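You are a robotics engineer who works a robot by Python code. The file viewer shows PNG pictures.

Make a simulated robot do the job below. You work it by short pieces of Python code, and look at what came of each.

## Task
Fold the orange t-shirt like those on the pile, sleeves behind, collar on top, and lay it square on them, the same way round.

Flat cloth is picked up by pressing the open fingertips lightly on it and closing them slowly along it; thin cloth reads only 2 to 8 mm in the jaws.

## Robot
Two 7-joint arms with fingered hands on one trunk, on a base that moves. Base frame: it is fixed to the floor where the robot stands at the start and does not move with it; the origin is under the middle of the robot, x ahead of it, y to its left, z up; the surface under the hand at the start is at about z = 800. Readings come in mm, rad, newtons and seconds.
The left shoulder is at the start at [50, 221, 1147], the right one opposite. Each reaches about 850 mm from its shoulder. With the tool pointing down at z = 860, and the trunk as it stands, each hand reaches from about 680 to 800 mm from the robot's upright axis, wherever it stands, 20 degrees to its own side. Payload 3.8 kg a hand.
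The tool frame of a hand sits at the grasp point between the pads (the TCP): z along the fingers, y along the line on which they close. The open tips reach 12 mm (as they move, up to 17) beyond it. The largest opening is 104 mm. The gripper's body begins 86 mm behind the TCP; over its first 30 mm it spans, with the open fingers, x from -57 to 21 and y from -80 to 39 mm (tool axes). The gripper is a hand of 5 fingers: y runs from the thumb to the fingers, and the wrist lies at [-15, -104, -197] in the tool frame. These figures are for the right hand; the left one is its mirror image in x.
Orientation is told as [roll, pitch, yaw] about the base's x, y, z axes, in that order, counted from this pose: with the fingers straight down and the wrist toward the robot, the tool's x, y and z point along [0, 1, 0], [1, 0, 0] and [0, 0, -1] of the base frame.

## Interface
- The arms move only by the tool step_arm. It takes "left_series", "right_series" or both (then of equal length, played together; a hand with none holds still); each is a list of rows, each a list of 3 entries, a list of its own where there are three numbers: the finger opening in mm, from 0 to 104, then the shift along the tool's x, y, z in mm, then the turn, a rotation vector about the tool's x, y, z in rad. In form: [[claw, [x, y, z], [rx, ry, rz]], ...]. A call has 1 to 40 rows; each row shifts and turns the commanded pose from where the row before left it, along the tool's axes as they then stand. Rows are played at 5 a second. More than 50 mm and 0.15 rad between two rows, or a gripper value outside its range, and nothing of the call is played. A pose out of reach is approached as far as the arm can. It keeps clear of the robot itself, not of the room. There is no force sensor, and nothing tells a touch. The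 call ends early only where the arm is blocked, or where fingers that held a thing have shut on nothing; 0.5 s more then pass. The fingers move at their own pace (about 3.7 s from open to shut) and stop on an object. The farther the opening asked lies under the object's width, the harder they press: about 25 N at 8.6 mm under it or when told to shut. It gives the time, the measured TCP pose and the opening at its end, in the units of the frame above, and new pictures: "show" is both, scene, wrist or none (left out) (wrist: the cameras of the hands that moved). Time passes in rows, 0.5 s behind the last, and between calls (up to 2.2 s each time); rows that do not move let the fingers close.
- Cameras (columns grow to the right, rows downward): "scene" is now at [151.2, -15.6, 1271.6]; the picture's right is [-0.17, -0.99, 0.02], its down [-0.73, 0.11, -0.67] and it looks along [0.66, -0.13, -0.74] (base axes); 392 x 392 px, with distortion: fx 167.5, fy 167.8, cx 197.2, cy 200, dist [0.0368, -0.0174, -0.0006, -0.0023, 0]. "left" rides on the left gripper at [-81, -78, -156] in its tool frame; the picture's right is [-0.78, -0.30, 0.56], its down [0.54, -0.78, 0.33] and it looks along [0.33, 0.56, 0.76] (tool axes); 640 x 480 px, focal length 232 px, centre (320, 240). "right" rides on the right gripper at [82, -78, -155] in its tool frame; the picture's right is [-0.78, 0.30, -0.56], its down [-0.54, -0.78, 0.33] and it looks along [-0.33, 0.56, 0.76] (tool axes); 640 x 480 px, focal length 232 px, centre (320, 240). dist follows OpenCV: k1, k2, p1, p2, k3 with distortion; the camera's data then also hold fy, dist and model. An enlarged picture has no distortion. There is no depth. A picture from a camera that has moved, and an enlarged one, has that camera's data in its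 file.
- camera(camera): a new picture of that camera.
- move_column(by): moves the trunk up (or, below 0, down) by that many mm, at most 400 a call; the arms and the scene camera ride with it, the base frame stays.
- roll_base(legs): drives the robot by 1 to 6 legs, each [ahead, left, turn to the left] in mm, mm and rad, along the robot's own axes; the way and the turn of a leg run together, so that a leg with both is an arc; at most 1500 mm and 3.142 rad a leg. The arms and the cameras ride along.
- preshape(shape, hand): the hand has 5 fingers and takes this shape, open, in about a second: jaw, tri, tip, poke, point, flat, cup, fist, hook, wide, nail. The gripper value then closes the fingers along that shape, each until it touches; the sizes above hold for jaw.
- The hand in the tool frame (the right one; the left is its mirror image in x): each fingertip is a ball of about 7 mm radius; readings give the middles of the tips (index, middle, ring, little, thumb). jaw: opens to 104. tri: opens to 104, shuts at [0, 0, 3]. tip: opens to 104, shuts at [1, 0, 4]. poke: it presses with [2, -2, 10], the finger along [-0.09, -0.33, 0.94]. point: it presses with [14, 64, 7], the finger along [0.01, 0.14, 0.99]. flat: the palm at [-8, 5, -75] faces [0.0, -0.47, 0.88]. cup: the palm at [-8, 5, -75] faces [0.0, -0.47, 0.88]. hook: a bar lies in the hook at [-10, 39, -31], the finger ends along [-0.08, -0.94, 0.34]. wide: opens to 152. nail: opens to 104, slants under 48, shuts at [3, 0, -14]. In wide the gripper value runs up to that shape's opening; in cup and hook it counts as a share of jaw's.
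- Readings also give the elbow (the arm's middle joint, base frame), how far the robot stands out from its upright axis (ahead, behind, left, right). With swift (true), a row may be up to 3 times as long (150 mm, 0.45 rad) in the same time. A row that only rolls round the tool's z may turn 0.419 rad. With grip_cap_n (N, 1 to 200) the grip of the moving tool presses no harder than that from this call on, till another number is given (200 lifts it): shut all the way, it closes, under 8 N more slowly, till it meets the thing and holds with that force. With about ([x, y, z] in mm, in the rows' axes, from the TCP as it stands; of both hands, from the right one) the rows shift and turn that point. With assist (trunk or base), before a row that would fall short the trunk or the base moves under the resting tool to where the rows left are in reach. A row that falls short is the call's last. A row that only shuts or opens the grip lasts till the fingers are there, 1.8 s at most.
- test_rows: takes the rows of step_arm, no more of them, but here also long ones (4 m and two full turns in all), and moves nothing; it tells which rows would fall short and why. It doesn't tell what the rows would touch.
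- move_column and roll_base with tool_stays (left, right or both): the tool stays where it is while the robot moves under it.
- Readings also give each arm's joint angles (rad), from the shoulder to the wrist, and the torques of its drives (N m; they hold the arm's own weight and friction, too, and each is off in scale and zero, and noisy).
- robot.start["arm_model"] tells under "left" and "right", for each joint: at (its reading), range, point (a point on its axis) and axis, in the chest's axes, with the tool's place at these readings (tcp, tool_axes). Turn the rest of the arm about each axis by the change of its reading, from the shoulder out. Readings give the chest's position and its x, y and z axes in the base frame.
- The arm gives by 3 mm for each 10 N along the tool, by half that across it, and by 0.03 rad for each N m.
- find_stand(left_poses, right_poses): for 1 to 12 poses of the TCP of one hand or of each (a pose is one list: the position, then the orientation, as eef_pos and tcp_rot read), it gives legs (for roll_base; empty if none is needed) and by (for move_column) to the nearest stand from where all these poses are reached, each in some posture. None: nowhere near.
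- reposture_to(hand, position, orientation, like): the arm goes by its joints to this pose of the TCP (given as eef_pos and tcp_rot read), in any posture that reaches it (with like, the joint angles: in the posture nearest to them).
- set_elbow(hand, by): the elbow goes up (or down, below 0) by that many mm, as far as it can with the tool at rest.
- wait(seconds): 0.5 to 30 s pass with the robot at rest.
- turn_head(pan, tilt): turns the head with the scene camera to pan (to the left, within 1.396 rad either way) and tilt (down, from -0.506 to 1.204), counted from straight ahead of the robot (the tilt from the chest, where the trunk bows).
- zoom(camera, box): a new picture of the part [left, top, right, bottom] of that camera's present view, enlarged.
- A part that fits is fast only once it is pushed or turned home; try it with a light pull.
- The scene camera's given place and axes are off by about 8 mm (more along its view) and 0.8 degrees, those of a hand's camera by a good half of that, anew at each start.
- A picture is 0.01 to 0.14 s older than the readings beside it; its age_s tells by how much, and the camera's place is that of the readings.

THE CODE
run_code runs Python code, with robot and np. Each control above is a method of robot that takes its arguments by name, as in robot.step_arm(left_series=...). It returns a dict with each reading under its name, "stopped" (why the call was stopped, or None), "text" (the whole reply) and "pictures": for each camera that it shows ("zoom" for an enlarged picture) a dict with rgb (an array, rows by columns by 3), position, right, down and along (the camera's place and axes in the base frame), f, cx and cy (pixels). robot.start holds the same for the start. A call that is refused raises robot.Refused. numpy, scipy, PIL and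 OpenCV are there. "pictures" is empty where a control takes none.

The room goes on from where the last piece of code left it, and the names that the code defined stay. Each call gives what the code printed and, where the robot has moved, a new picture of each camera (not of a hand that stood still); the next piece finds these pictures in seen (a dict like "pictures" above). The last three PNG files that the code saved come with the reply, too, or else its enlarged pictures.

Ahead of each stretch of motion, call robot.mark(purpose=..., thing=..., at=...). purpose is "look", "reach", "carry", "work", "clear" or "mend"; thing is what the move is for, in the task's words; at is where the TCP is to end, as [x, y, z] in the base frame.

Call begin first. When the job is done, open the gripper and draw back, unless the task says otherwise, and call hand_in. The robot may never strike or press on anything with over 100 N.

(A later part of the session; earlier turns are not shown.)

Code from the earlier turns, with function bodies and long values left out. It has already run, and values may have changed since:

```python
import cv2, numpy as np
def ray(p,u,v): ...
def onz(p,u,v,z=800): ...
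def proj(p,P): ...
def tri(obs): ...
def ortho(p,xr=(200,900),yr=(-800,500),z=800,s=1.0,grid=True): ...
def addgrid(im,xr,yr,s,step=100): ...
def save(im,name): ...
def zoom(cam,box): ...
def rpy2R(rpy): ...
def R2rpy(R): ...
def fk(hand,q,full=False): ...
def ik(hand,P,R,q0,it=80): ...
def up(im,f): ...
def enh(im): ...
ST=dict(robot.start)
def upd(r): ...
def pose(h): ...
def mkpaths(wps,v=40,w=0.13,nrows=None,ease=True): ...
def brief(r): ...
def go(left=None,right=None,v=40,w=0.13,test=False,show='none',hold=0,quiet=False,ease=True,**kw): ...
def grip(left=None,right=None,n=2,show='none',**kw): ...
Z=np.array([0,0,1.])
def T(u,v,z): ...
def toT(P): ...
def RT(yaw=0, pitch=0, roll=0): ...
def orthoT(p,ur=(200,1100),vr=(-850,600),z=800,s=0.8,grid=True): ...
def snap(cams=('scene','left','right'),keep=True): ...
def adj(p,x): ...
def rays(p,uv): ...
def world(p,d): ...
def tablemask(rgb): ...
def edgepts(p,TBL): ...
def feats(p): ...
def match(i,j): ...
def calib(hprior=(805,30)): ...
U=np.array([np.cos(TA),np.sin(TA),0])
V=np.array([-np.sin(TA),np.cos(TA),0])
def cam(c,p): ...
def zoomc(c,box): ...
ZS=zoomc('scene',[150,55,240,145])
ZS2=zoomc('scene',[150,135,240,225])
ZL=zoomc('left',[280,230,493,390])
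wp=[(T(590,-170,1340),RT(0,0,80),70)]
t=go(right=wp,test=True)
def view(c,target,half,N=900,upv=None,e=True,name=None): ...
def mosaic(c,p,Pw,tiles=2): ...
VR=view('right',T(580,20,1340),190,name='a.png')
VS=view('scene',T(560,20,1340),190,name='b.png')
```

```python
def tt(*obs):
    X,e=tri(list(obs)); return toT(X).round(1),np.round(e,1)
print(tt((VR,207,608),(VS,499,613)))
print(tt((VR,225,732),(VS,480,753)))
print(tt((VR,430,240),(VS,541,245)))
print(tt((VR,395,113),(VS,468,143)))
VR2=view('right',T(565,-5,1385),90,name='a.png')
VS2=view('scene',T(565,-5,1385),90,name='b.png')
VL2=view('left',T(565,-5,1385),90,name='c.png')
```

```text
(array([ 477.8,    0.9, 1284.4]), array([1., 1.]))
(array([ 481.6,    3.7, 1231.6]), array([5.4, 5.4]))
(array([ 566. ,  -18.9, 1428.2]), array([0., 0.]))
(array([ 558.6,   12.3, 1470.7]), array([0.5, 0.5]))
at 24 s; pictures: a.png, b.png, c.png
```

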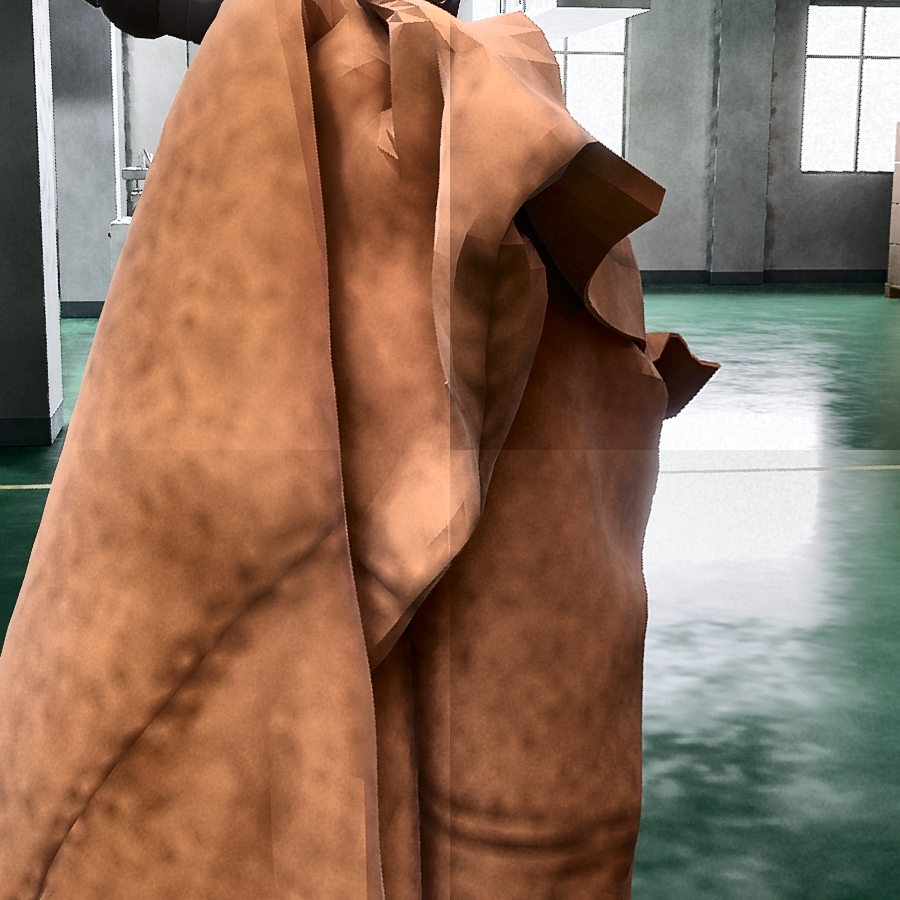

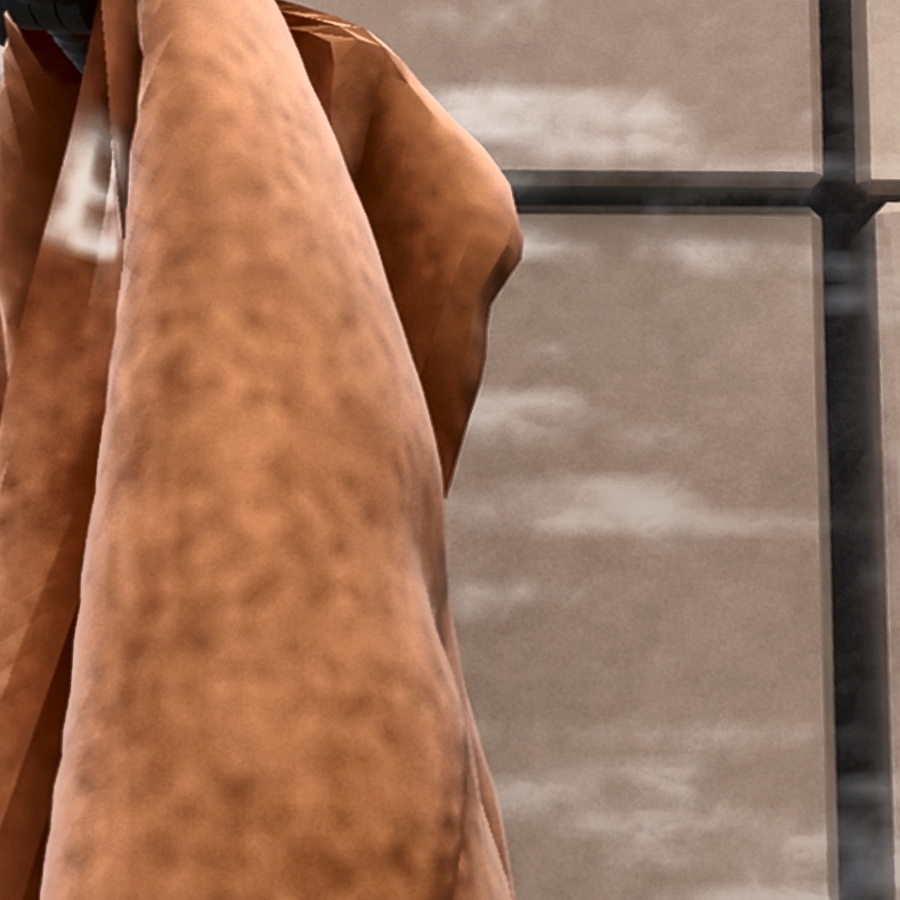

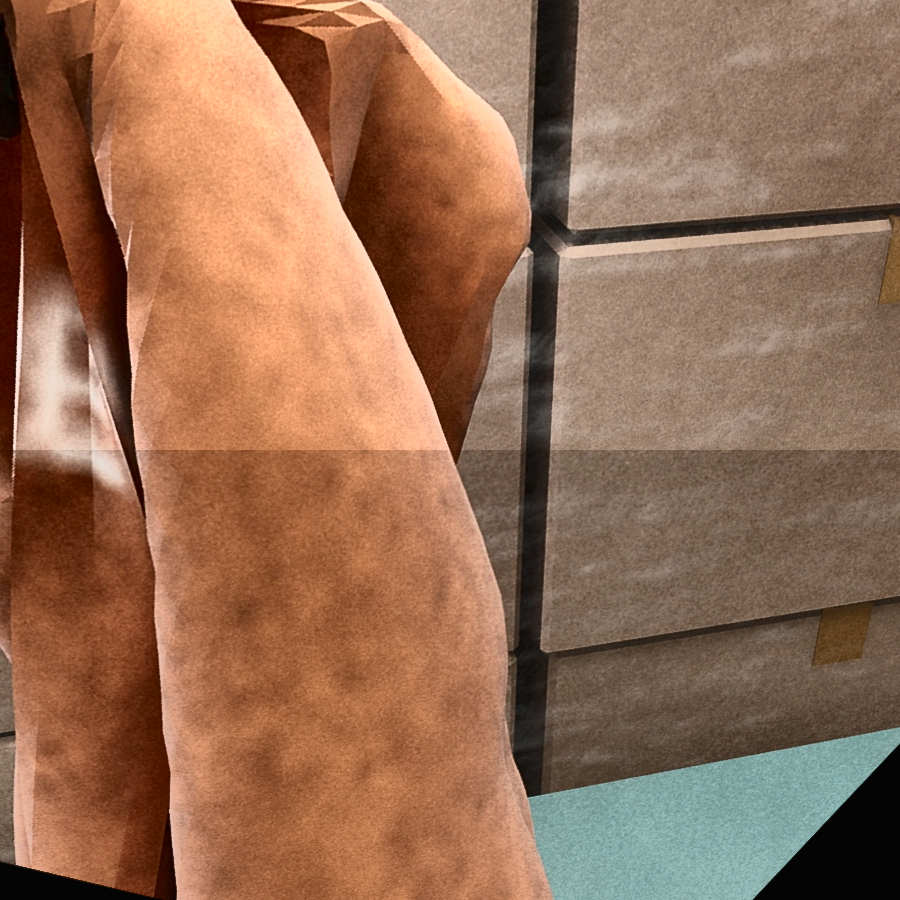

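```python
def onv(p,u_,v_,vv):
    o,d=ray(p,u_,v_); return toT(o+d*(vv-o@V)/(d@V)).round(1)
def onu(p,u_,v_,uu):
    o,d=ray(p,u_,v_); return toT(o+d*(uu-o@U)/(d@U)).round(1)
print(onv(VR2,470,520,0),onv(VR2,345,520,0),onv(VR2,410,612,12),onv(VR2,485,400,-10),onu(VS2,447,490,565))
robot.mark(purpose='reach',thing='orange t-shirt (shoulder)',at=T(567,18,1370).tolist())
r=go(right=[(T(567,-45,1368),RT(0,0,85),40)],v=35)
VR3=view('right',T(565,0,1375),80,name='a.png')
VS3=view('scene',T(565,-5,1375),80,name='b.png')
```

```text
[ 569.9   -0.  1369.3] [ 544.2   -0.  1370.2] [ 558.8   12.  1346.5] [ 571.2  -10.  1395.8] [ 565.    -4.4 1376.9]
t=26.0 stopped=None
 left T[559.3, 60.9, 1480.0] rot [-0.014, -0.962, -0.592] grip 0.0 q [2.1, 0.56, -0.93, 1.58, 0.9, -1.15, 0.71]
 right T[566.6, -44.9, 1369.0] rot [1.483, 0.006, -0.262] grip 40.3 q [-0.72, 2.22, 1.29, 1.64, 2.53, -0.39, 1.03]
at 26 s; pictures: scene, right, a.png, b.png
```

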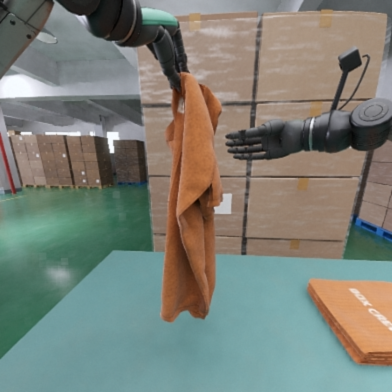

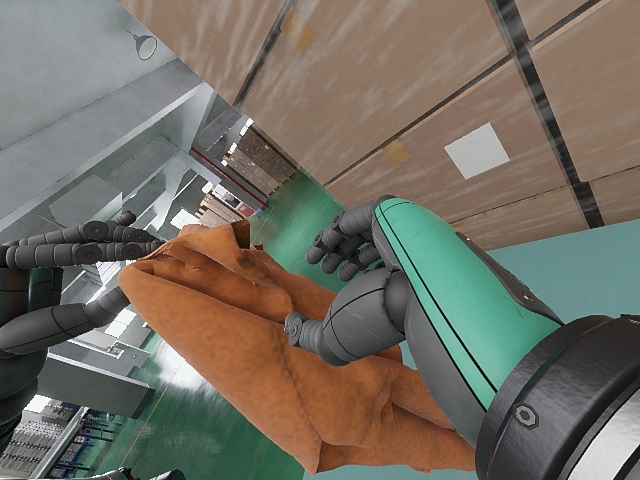

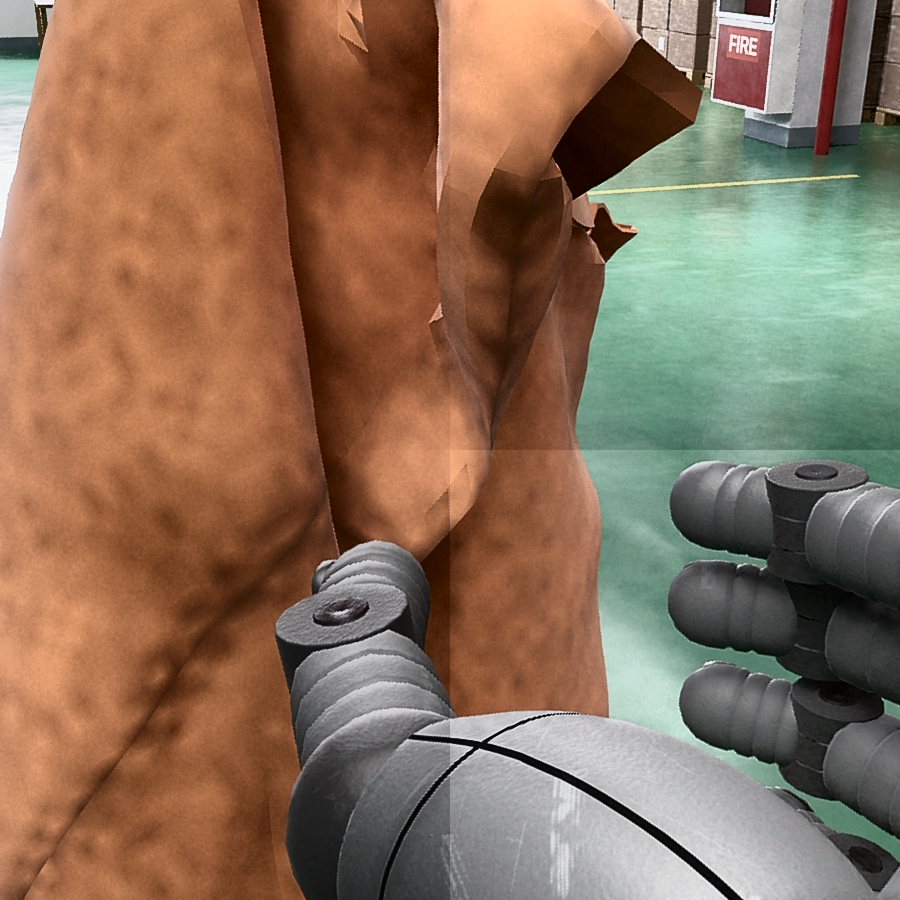

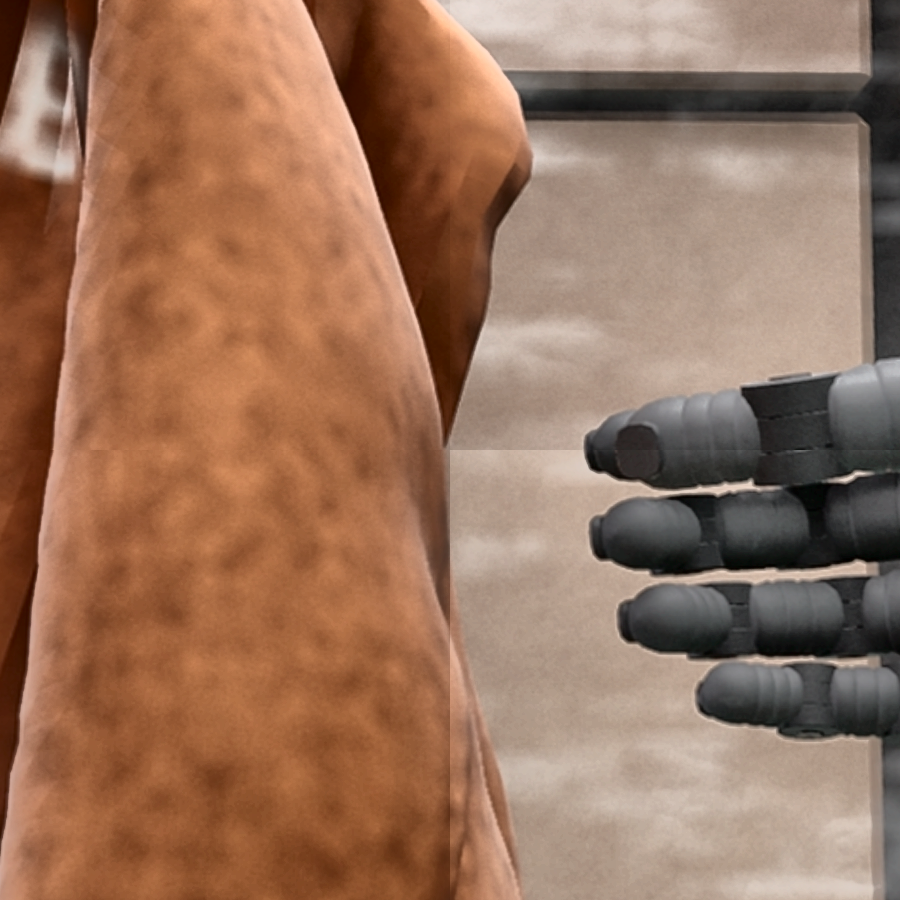

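```python
print(ST['right_fingertips']); print(tt((VR3,465,470),(VR2,467,505)),tt((VR3,432,322),(VR2,446,383)),tt((VR3,515,178),(VR2,493,243)))
r=go(right=[(T(574,12,1372),RT(0,0,85),34)],v=22)
r=grip(right=0,n=1)
VR3=view('right',T(565,0,1375),90,name='a.png')
VS3=view('scene',T(565,20,1375),140,name='b.png')
```

```text
[[6.3, 26.8, 4.1], [-11.1, 26.7, 3.7], [-27.2, 28.5, 0.6], [-42.0, 30.0, -11.3], [0.0, -27.7, 2.8]]
(array([ 568.2,   -1.2, 1372. ]), array([1.1, 1.1])) (array([ 566.2,   12. , 1395.6]), array([0.6, 0.6])) (array([ 571.7,  -12.4, 1425.7]), array([0.9, 0.9]))
t=27.5 stopped=None
 left T[559.3, 60.9, 1480.3] rot [-0.014, -0.962, -0.592] grip 0.0 q [2.11, 0.56, -0.92, 1.58, 0.9, -1.16, 0.71]
 right T[573.4, 11.4, 1372.5] rot [1.483, -0.004, -0.262] grip 34.9 q [-0.7, 2.37, 1.27, 1.6, 2.44, -0.29, 1.17]
t=30.2 stopped=None
 left T[559.1, 61.1, 1480.4] rot [-0.013, -0.961, -0.592] grip 0.0 q [2.11, 0.56, -0.92, 1.58, 0.9, -1.16, 0.71]
 right T[573.0, 11.3, 1372.6] rot [1.483, -0.004, -0.262] grip 0.0 q [-0.7, 2.37, 1.27, 1.6, 2.44, -0.29, 1.17]
at 31 s; pictures: scene, right, a.png, b.png
```

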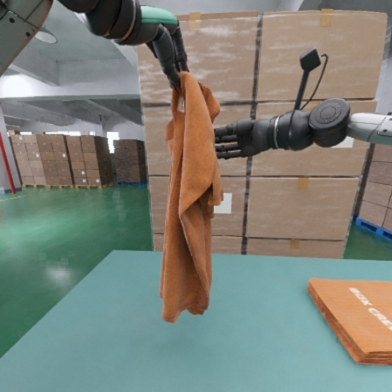

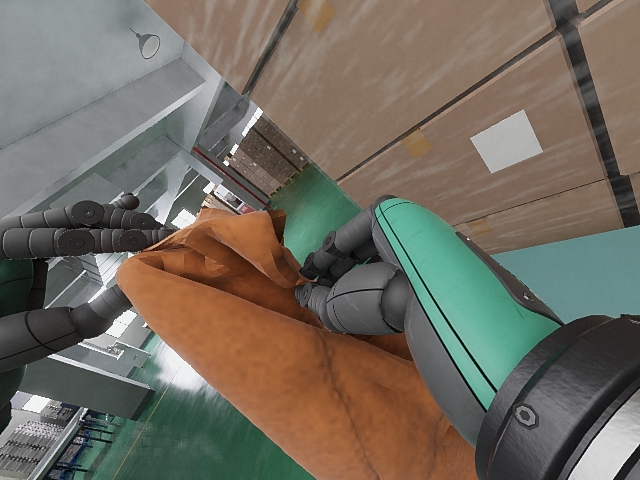

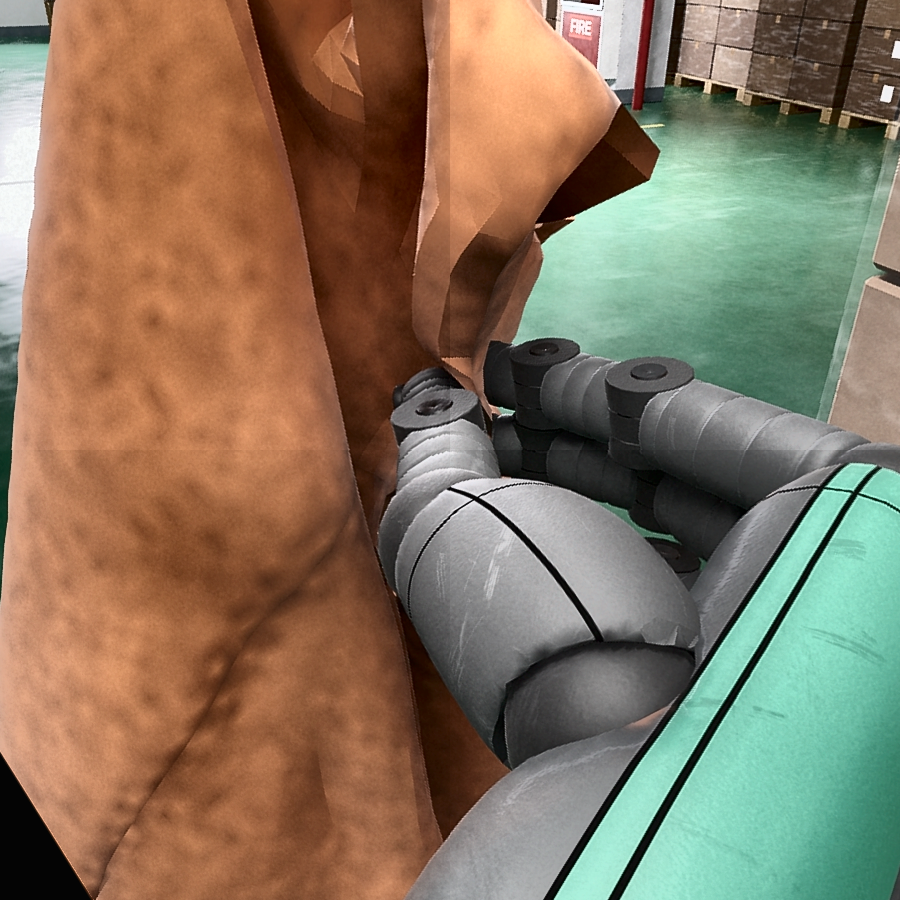

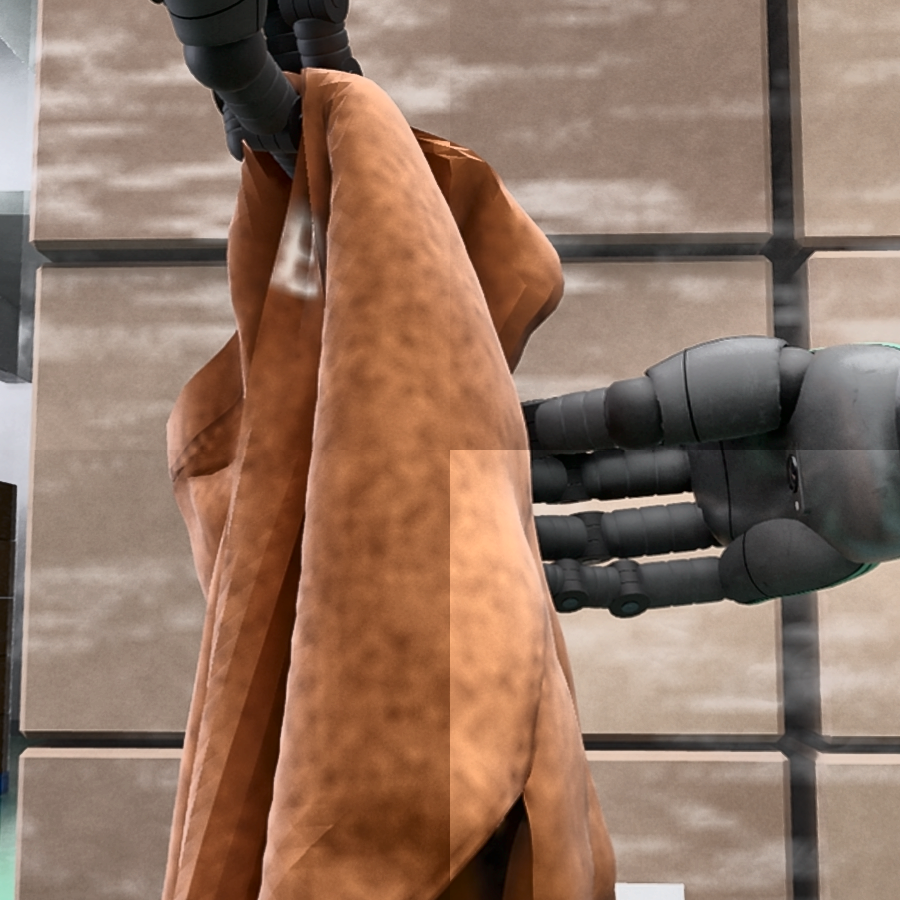

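```python
wr=[(T(570,-40,1410),RT(10,15,60),0),(T(565,-70,1500),RT(25,50,5),0)]
wl=[(T(559,61,1475),None,0),(T(560,70,1455),None,0)]
t=go(right=wr,left=wl,test=True)
if 'every row is in reach' in t:
    robot.mark(purpose='work',thing='orange t-shirt',at=wr[-1][0].tolist())
    r=go(right=wr,left=wl)
    VS3=view('scene',T(565,0,1400),200,name='b.png')
```

```text
13 rows; [('every row is in reach', '')]
t=35.2 stopped=None
 left T[559.8, 69.0, 1455.5] rot [-0.009, -0.963, -0.6] grip 0.0 q [2.04, 0.62, -0.92, 1.68, 0.88, -1.14, 0.74]
 right T[565.7, -68.2, 1498.8] rot [0.093, -0.873, 0.173] grip 0.0 q [-0.36, 2.49, 1.28, 1.38, 1.82, -0.65, 0.52]
at 35 s; pictures: scene, right, left, b.png
```

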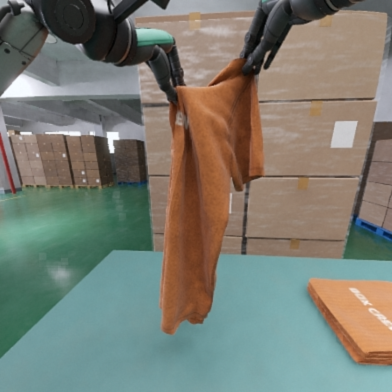

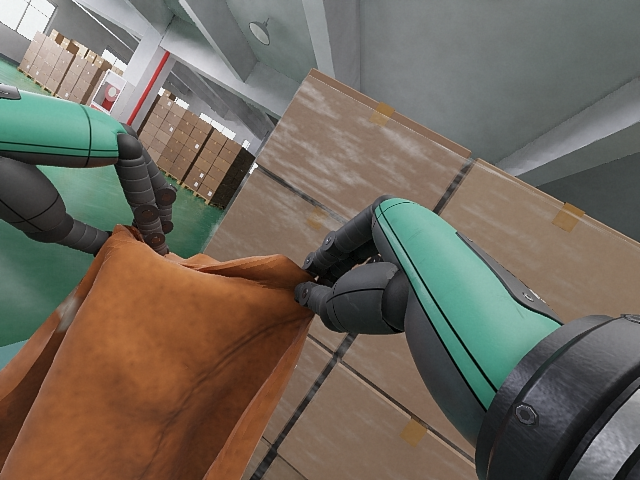

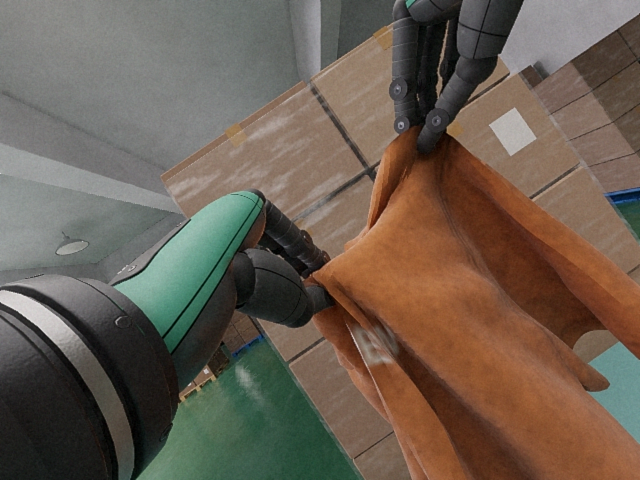

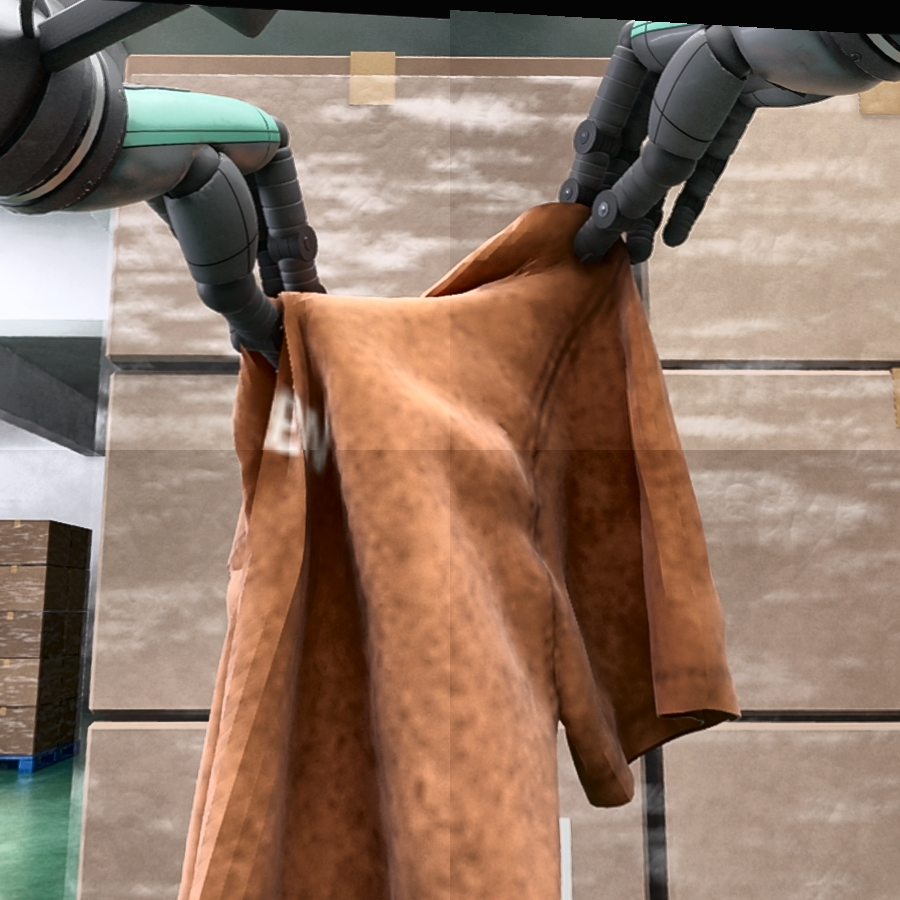

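```python
wl=[(T(550,120,1465),RT(-20,45,-10),50),(T(560,190,1370),RT(-10,20,-50),50),(T(570,160,1240),RT(0,0,-80),50)]
t=go(left=wl,test=True)
if 'every row is in reach' in t:
    robot.mark(purpose='clear',thing='orange t-shirt',at=wl[0][0].tolist())
    r=grip(left=40,n=1)
    robot.mark(purpose='reach',thing='orange t-shirt (other shoulder)',at=wl[-1][0].tolist())
    r=go(left=wl)
    VS3=view('scene',T(565,-40,1280),250,name='b.png')
    VL3=view('left',T(565,-40,1280),230,name='a.png')
```

```text
14 rows; [('every row is in reach', '')]
t=37.7 stopped=None
 left T[560.1, 70.0, 1454.9] rot [-0.007, -0.963, -0.6] grip 40.7 q [2.04, 0.62, -0.92, 1.68, 0.88, -1.13, 0.73]
 right T[565.3, -70.3, 1499.1] rot [0.093, -0.873, 0.173] grip 0.0 q [-0.36, 2.48, 1.28, 1.37, 1.82, -0.65, 0.51]
t=40.9 stopped=None
 left T[570.8, 160.3, 1240.5] rot [-1.4, 0.002, -0.265] grip 49.0 q [1.18, 0.98, -0.52, 1.7, 1.92, -0.86, 0.98]
 right T[565.3, -70.0, 1499.1] rot [0.093, -0.873, 0.173] grip 0.0 q [-0.37, 2.48, 1.3, 1.37, 1.81, -0.66, 0.51]
at 42 s; pictures: scene, left, b.png, a.png
```

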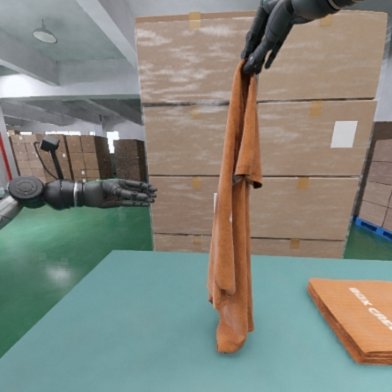

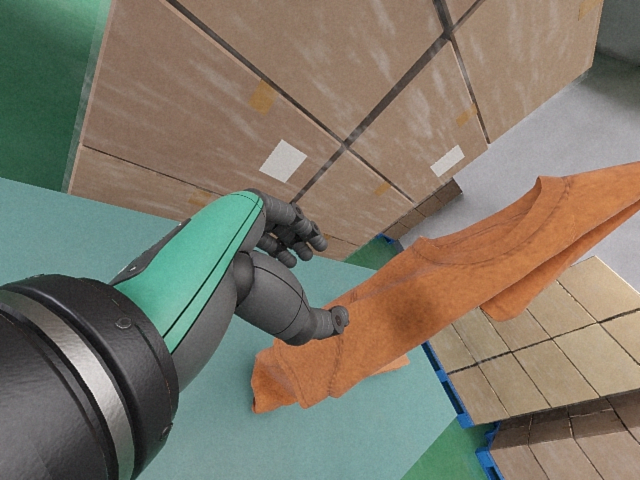

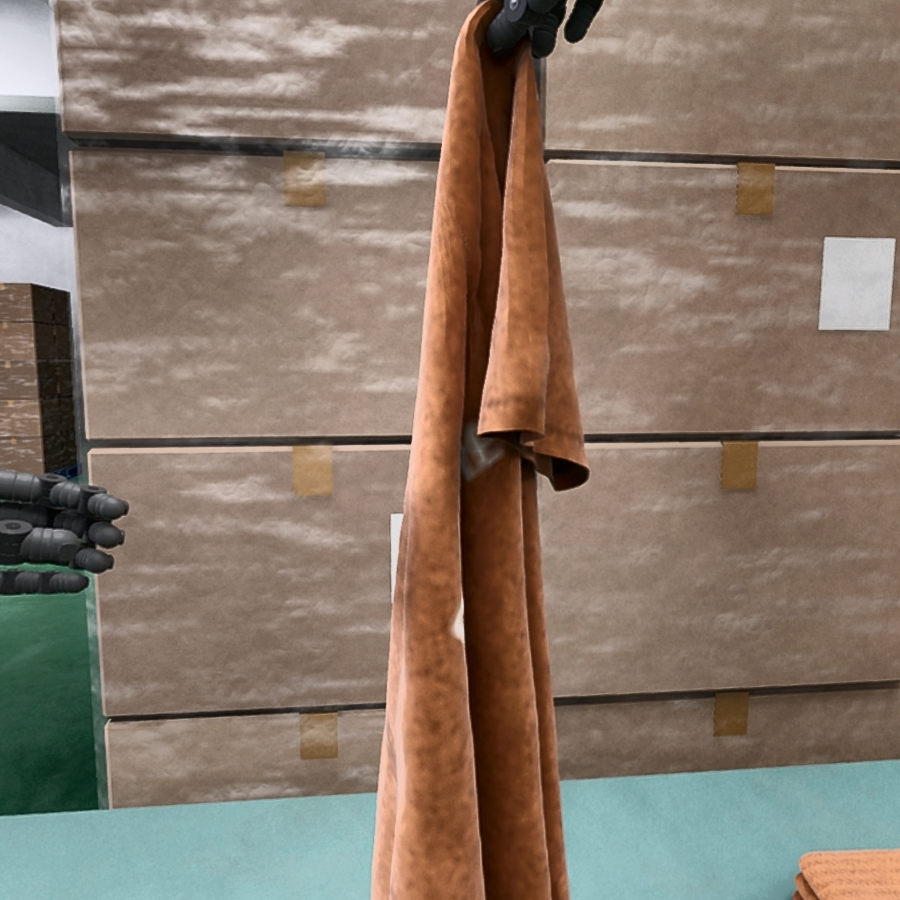

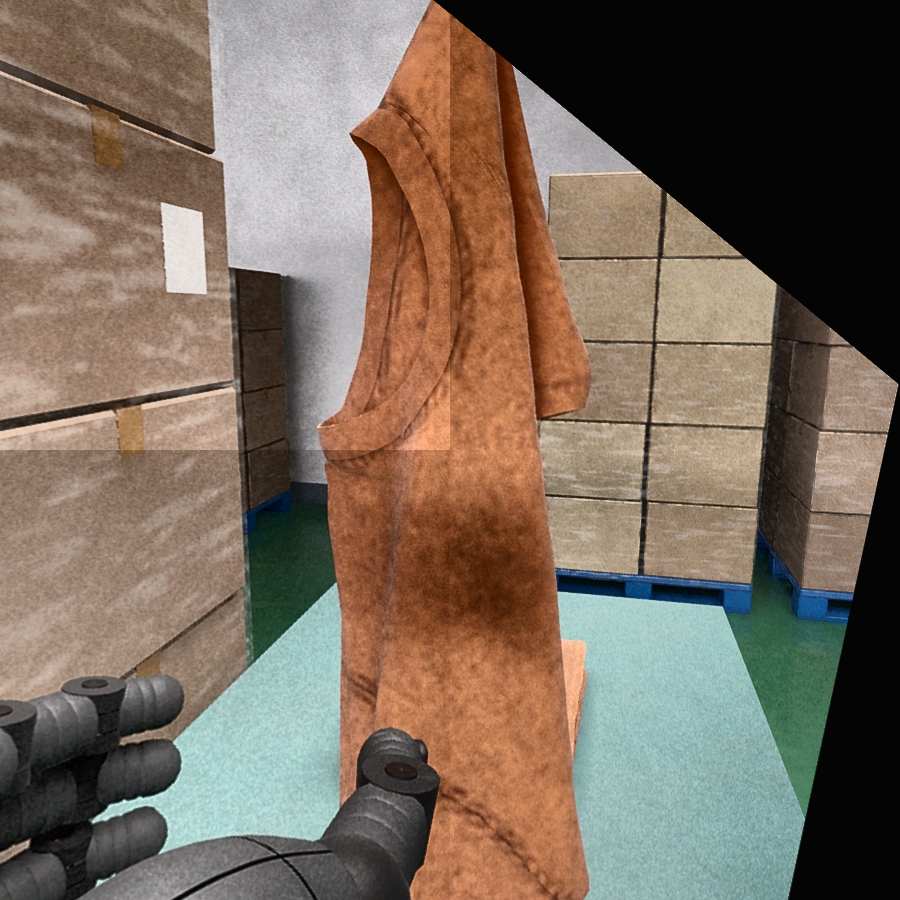

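```python
print(onv(VL3,320,428,-30),onv(VL3,345,680,-30),onv(VL3,352,132,-50))
for wr in ([(T(555,-70,1560),RT(100,55,5),0)],[(T(530,-70,1560),RT(95,65,5),0)],[(T(500,-70,1560),RT(90,60,5),0)]):
    t=go(right=wr,test=True)
```

```text
[ 631.4  -30.  1290.6] [ 621.9  -30.  1150.6] [ 617.3  -50.  1437.3]
12 rows; [('right hand would fall short', 'row 6, 7, 8, 9, 10, 11, 12 (row 6: joint 2 at its end (1 is at the shoulder); short by 6.0 mm and 0.105 rad; no clear posture reaches the last pose from here; it does with the base 200.0 mm ahead and 0.0 to the left and the trunk moved by 150.0; with assist the robot looks for a place from which the rows are in reach)')]
11 rows; [('right hand would fall short', 'row 7, 8, 9, 10, 11 (row 7: joint 2, 5 at its end (1 is at the shoulder); short by 6.0 mm and 0.105 rad; the last pose is in reach with the trunk moved by 150.0 mm; with assist the robot looks for a place from which the rows are in reach)')]
10 rows; [('right hand would fall short', 'row 7, 8, 9, 10 (row 7: joint 2, 5 at its end (1 is at the shoulder); short by 5.0 mm and 0.07 rad; the last pose is in reach with the trunk moved by 50.0 mm; with assist the robot looks for a place from which the rows are in reach)')]
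at 42 s; pictures: scene
```

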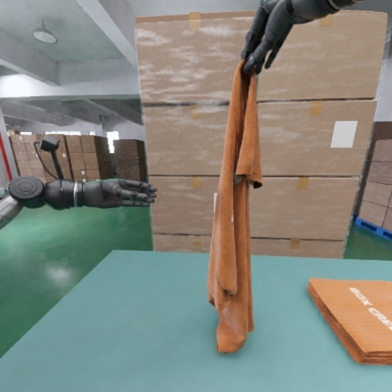

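```python
for wr in ([(T(500,-110,1470),RT(95,55,5),0)],[(T(480,-110,1470),RT(100,60,5),0)],[(T(500,-130,1470),RT(100,50,5),0)],[(T(480,-100,1500),RT(95,60,5),0)]):
    t=go(right=wr,test=True)
print(ST['trunk travel left (down, up)'],ST['chest position'],ST['chest axes'])
```

```text
11 rows; [('right hand would fall short', 'row 10, 11 (row 10: joint 2, 5 at its end (1 is at the shoulder); short by 7.0 mm and 0.122 rad; another posture of the arm reaches the last pose; with assist the robot looks for a place from which the rows are in reach)')]
12 rows; [('right hand would fall short', 'row 11, 12 (row 11: joint 2, 5 at its end (1 is at the shoulder); short by 6.0 mm and 0.087 rad; another posture of the arm reaches the last pose; with assist the robot looks for a place from which the rows are in reach)')]
12 rows; [('right hand would fall short', 'row 9, 10, 11, 12 (row 9: joint 2, 5 at its end (1 is at the shoulder); short by 3.0 mm and 0.07 rad; the last pose is in reach with the trunk moved by 100.0 mm; with assist the robot looks for a place from which the rows are in reach)')]
11 rows; [('right hand would fall short', 'row 10, 11 (row 10: joint 2, 5 at its end (1 is at the shoulder); short by 5.0 mm and 0.087 rad; another posture of the arm reaches the last pose; with assist the robot looks for a place from which the rows are in reach)')]
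[-225.0, 231.0] [11.2, -3.0, 1152.0] [[0.9593, -0.2441, -0.1417], [0.2466, 0.9691, 0.0], [0.1373, -0.035, 0.9899]]
at 42 s; pictures: scene
```

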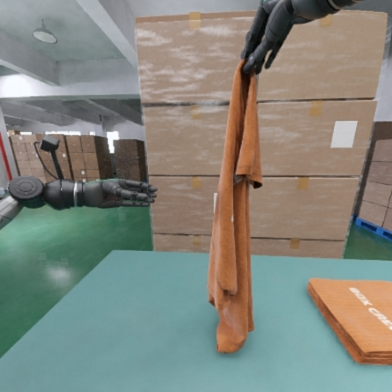

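```python
for wr in ([(T(470,-100,1550),RT(80,55,5),0)],[(T(450,-80,1550),RT(85,60,5),0)],[(T(460,-80,1550),RT(80,70,5),0)],[(T(450,-60,1550),RT(90,60,-10),0)]):
    t=go(right=wr,test=True)
for wl in ([(T(580,40,1250),RT(-30,0,-85),50),(T(520,-20,1230),RT(-30,0,-85),50)],):
    t=go(left=wl,test=True)
```

```text
9 rows; [('right hand would fall short', 'row 9 (row 9: joint 2, 5 at its end (1 is at the shoulder); short by 5.0 mm and 0.052 rad; another posture of the arm reaches the last pose; with assist the robot looks for a place from which the rows are in reach)')]
10 rows; [('every row is in reach', '')]
9 rows; [('every row is in reach', '')]
9 rows; [('every row is in reach', '')]
8 rows; [('every row is in reach', '')]
at 42 s; pictures: scene
```

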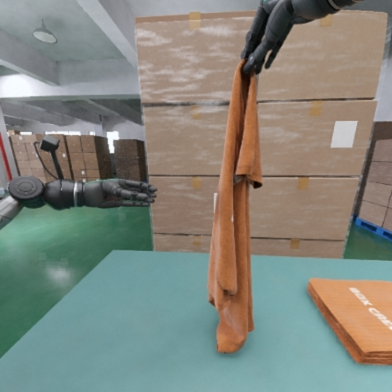

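```python
wr=[(T(450,-80,1555),RT(87,60,0),0)]
wl=[(T(560,130,1230),RT(-25,0,-85),44)]
t=go(right=wr,left=wl,test=True,w=0.1)
if 'every row is in reach' in t:
    robot.mark(purpose='work',thing='orange t-shirt',at=wr[-1][0].tolist())
    r=go(right=wr,left=wl,w=0.1,hold=3)
    VS3=view('scene',T(480,-30,1300),220,name='b.png')
    VL3=view('left',T(480,-30,1280),200,name='a.png')
```

```text
12 rows; [('every row is in reach', '')]
t=45.4 stopped=None
 left T[560.7, 130.3, 1229.7] rot [-1.478, -0.005, -0.691] grip 44.3 q [1.25, 0.68, -0.49, 1.34, 2.18, -1.24, 0.61]
 right T[450.7, -79.9, 1555.1] rot [-0.002, -1.047, 1.258] grip 0.0 q [-0.83, 2.55, 2.04, 0.9, 2.76, -1.19, -0.61]
at 46 s; pictures: scene, right, left, b.png, a.png
```

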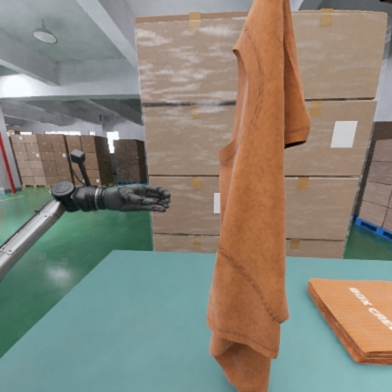

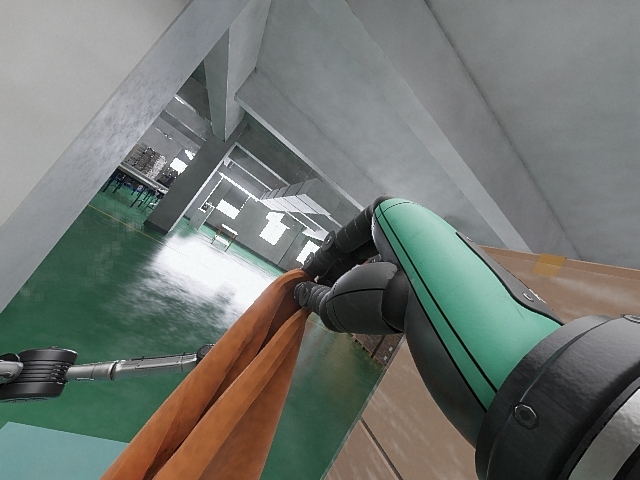

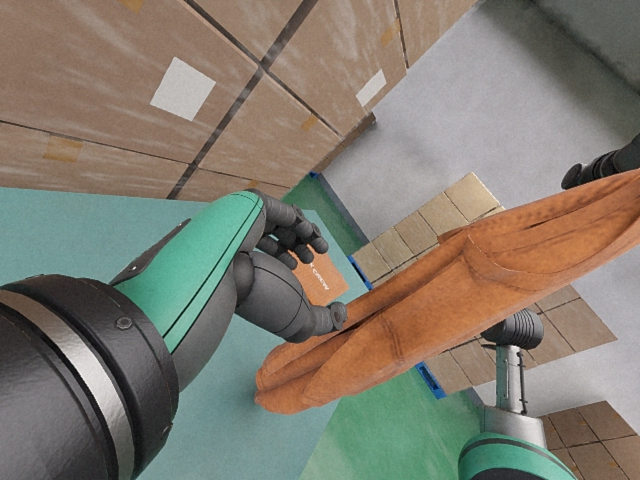

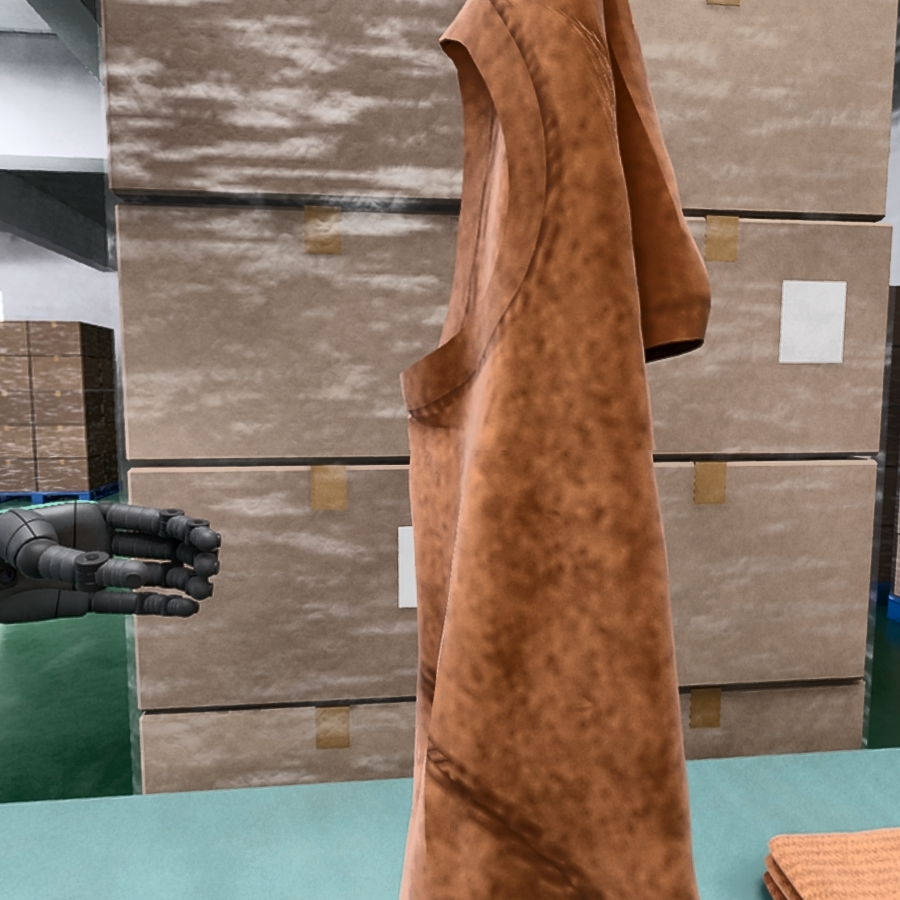

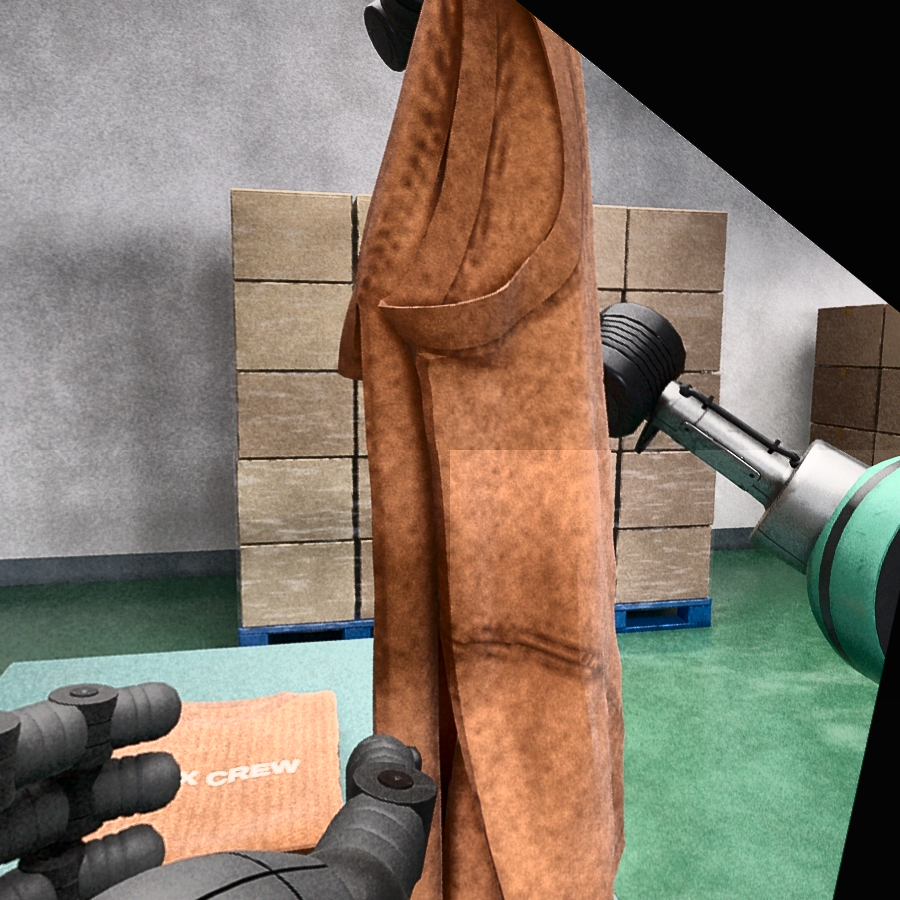

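```python
print(tt((VL3,378,303),(VS3,401,374)),tt((VL3,417,352),(VS3,408,416)),tt((VL3,452,642),(VS3,420,668)),tt((VL3,600,668),(VS3,430,750)))
VS4=view('scene',T(480,-30,1250),130,name='b.png')
VL4=view('left',T(480,-30,1250),130,name='a.png')
```

```text
(array([ 513.7,   -7.4, 1340.1]), array([2.5, 2.5])) (array([ 497.5,  -10.4, 1319.6]), array([3.7, 3.7])) (array([ 480.5,  -16.1, 1193.2]), array([3.2, 3.2])) (array([ 414.7,  -13.6, 1182.1]), array([2.4, 2.4]))
at 48 s; pictures: b.png, a.png
```

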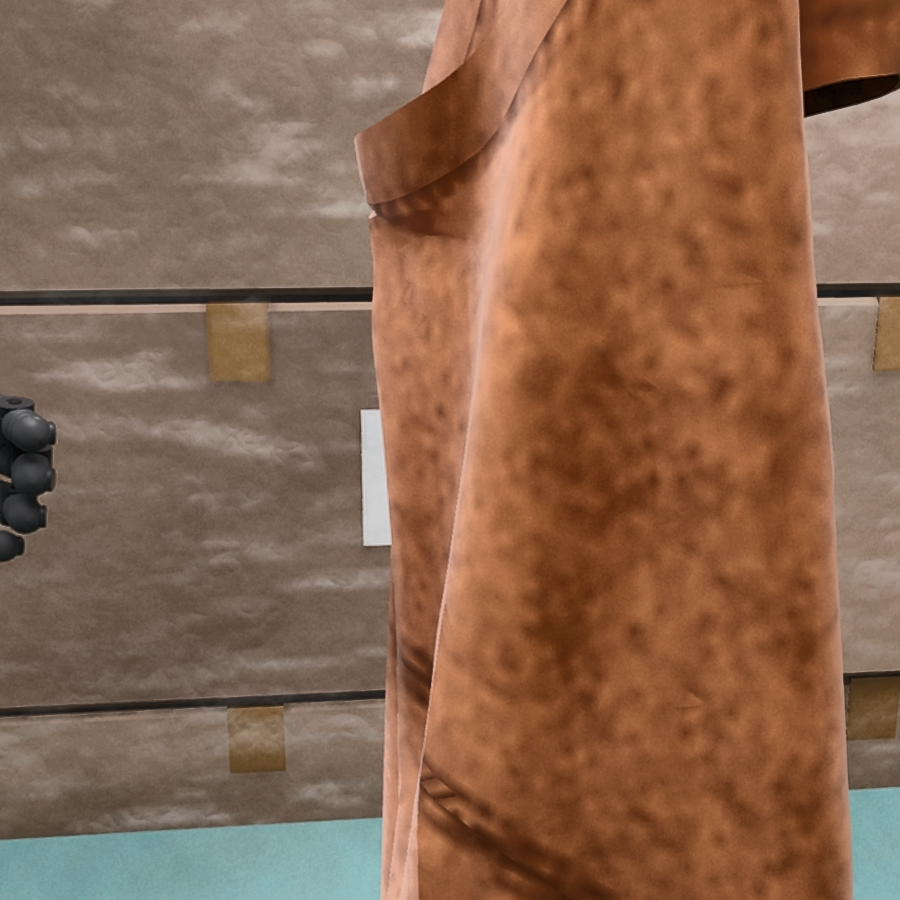

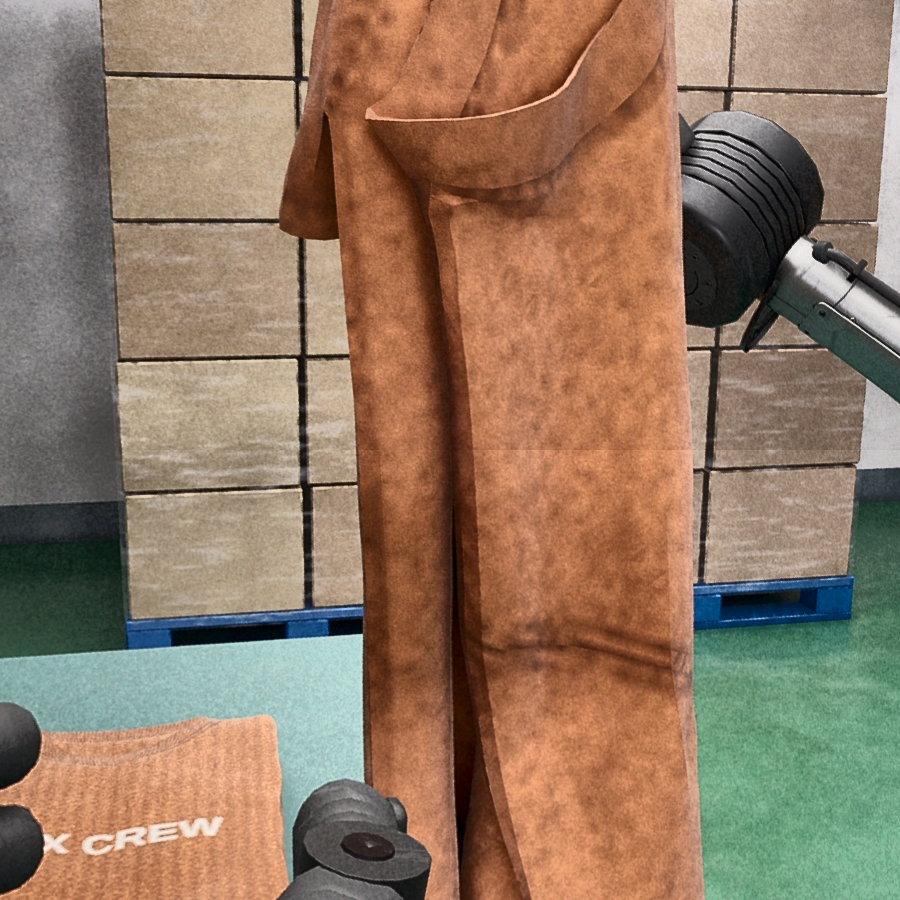

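```python
print(tt((VL4,368,115),(VS4,355,137)),tt((VL4,428,195),(VS4,372,212)),tt((VL4,482,645),(VS4,397,645)),tt((VL4,690,665),(VS4,422,775)))
Rg=RT(-55,0,-88); Pg=T(470,-15,1214); Ppre=Pg-55*Rg[:,2]
t=go(left=[(Ppre,Rg,36),(Pg,Rg,36)],test=True)
if 'every row is in reach' in t:
    robot.mark(purpose='reach',thing='orange t-shirt (other shoulder)',at=Pg.tolist())
    r=go(left=[(Ppre,Rg,36)],v=30)
    VS5=view('scene',T(480,-15,1230),100,name='b.png')
    VL5=view('left',T(480,-15,1230),100,name='a.png')
```

```text
(array([ 505.8,   -5. , 1339.7]), array([2., 2.])) (array([ 489.8,   -9.1, 1319.6]), array([2.6, 2.6])) (array([ 473.2,  -14.2, 1194.5]), array([1.4, 1.4])) (array([ 410.4,  -15. , 1185.4]), array([1.2, 1.2]))
7 rows; [('every row is in reach', '')]
t=49.5 stopped=None
 left T[513.4, 16.2, 1216.7] rot [-1.538, 0.0, -1.222] grip 35.3 q [1.39, 0.3, -0.61, 1.02, 2.31, -1.56, 0.45]
 right T[450.2, -79.5, 1555.3] rot [-0.002, -1.047, 1.258] grip 0.0 q [-0.83, 2.55, 2.04, 0.91, 2.76, -1.19, -0.61]
at 50 s; pictures: scene, left, b.png, a.png
```

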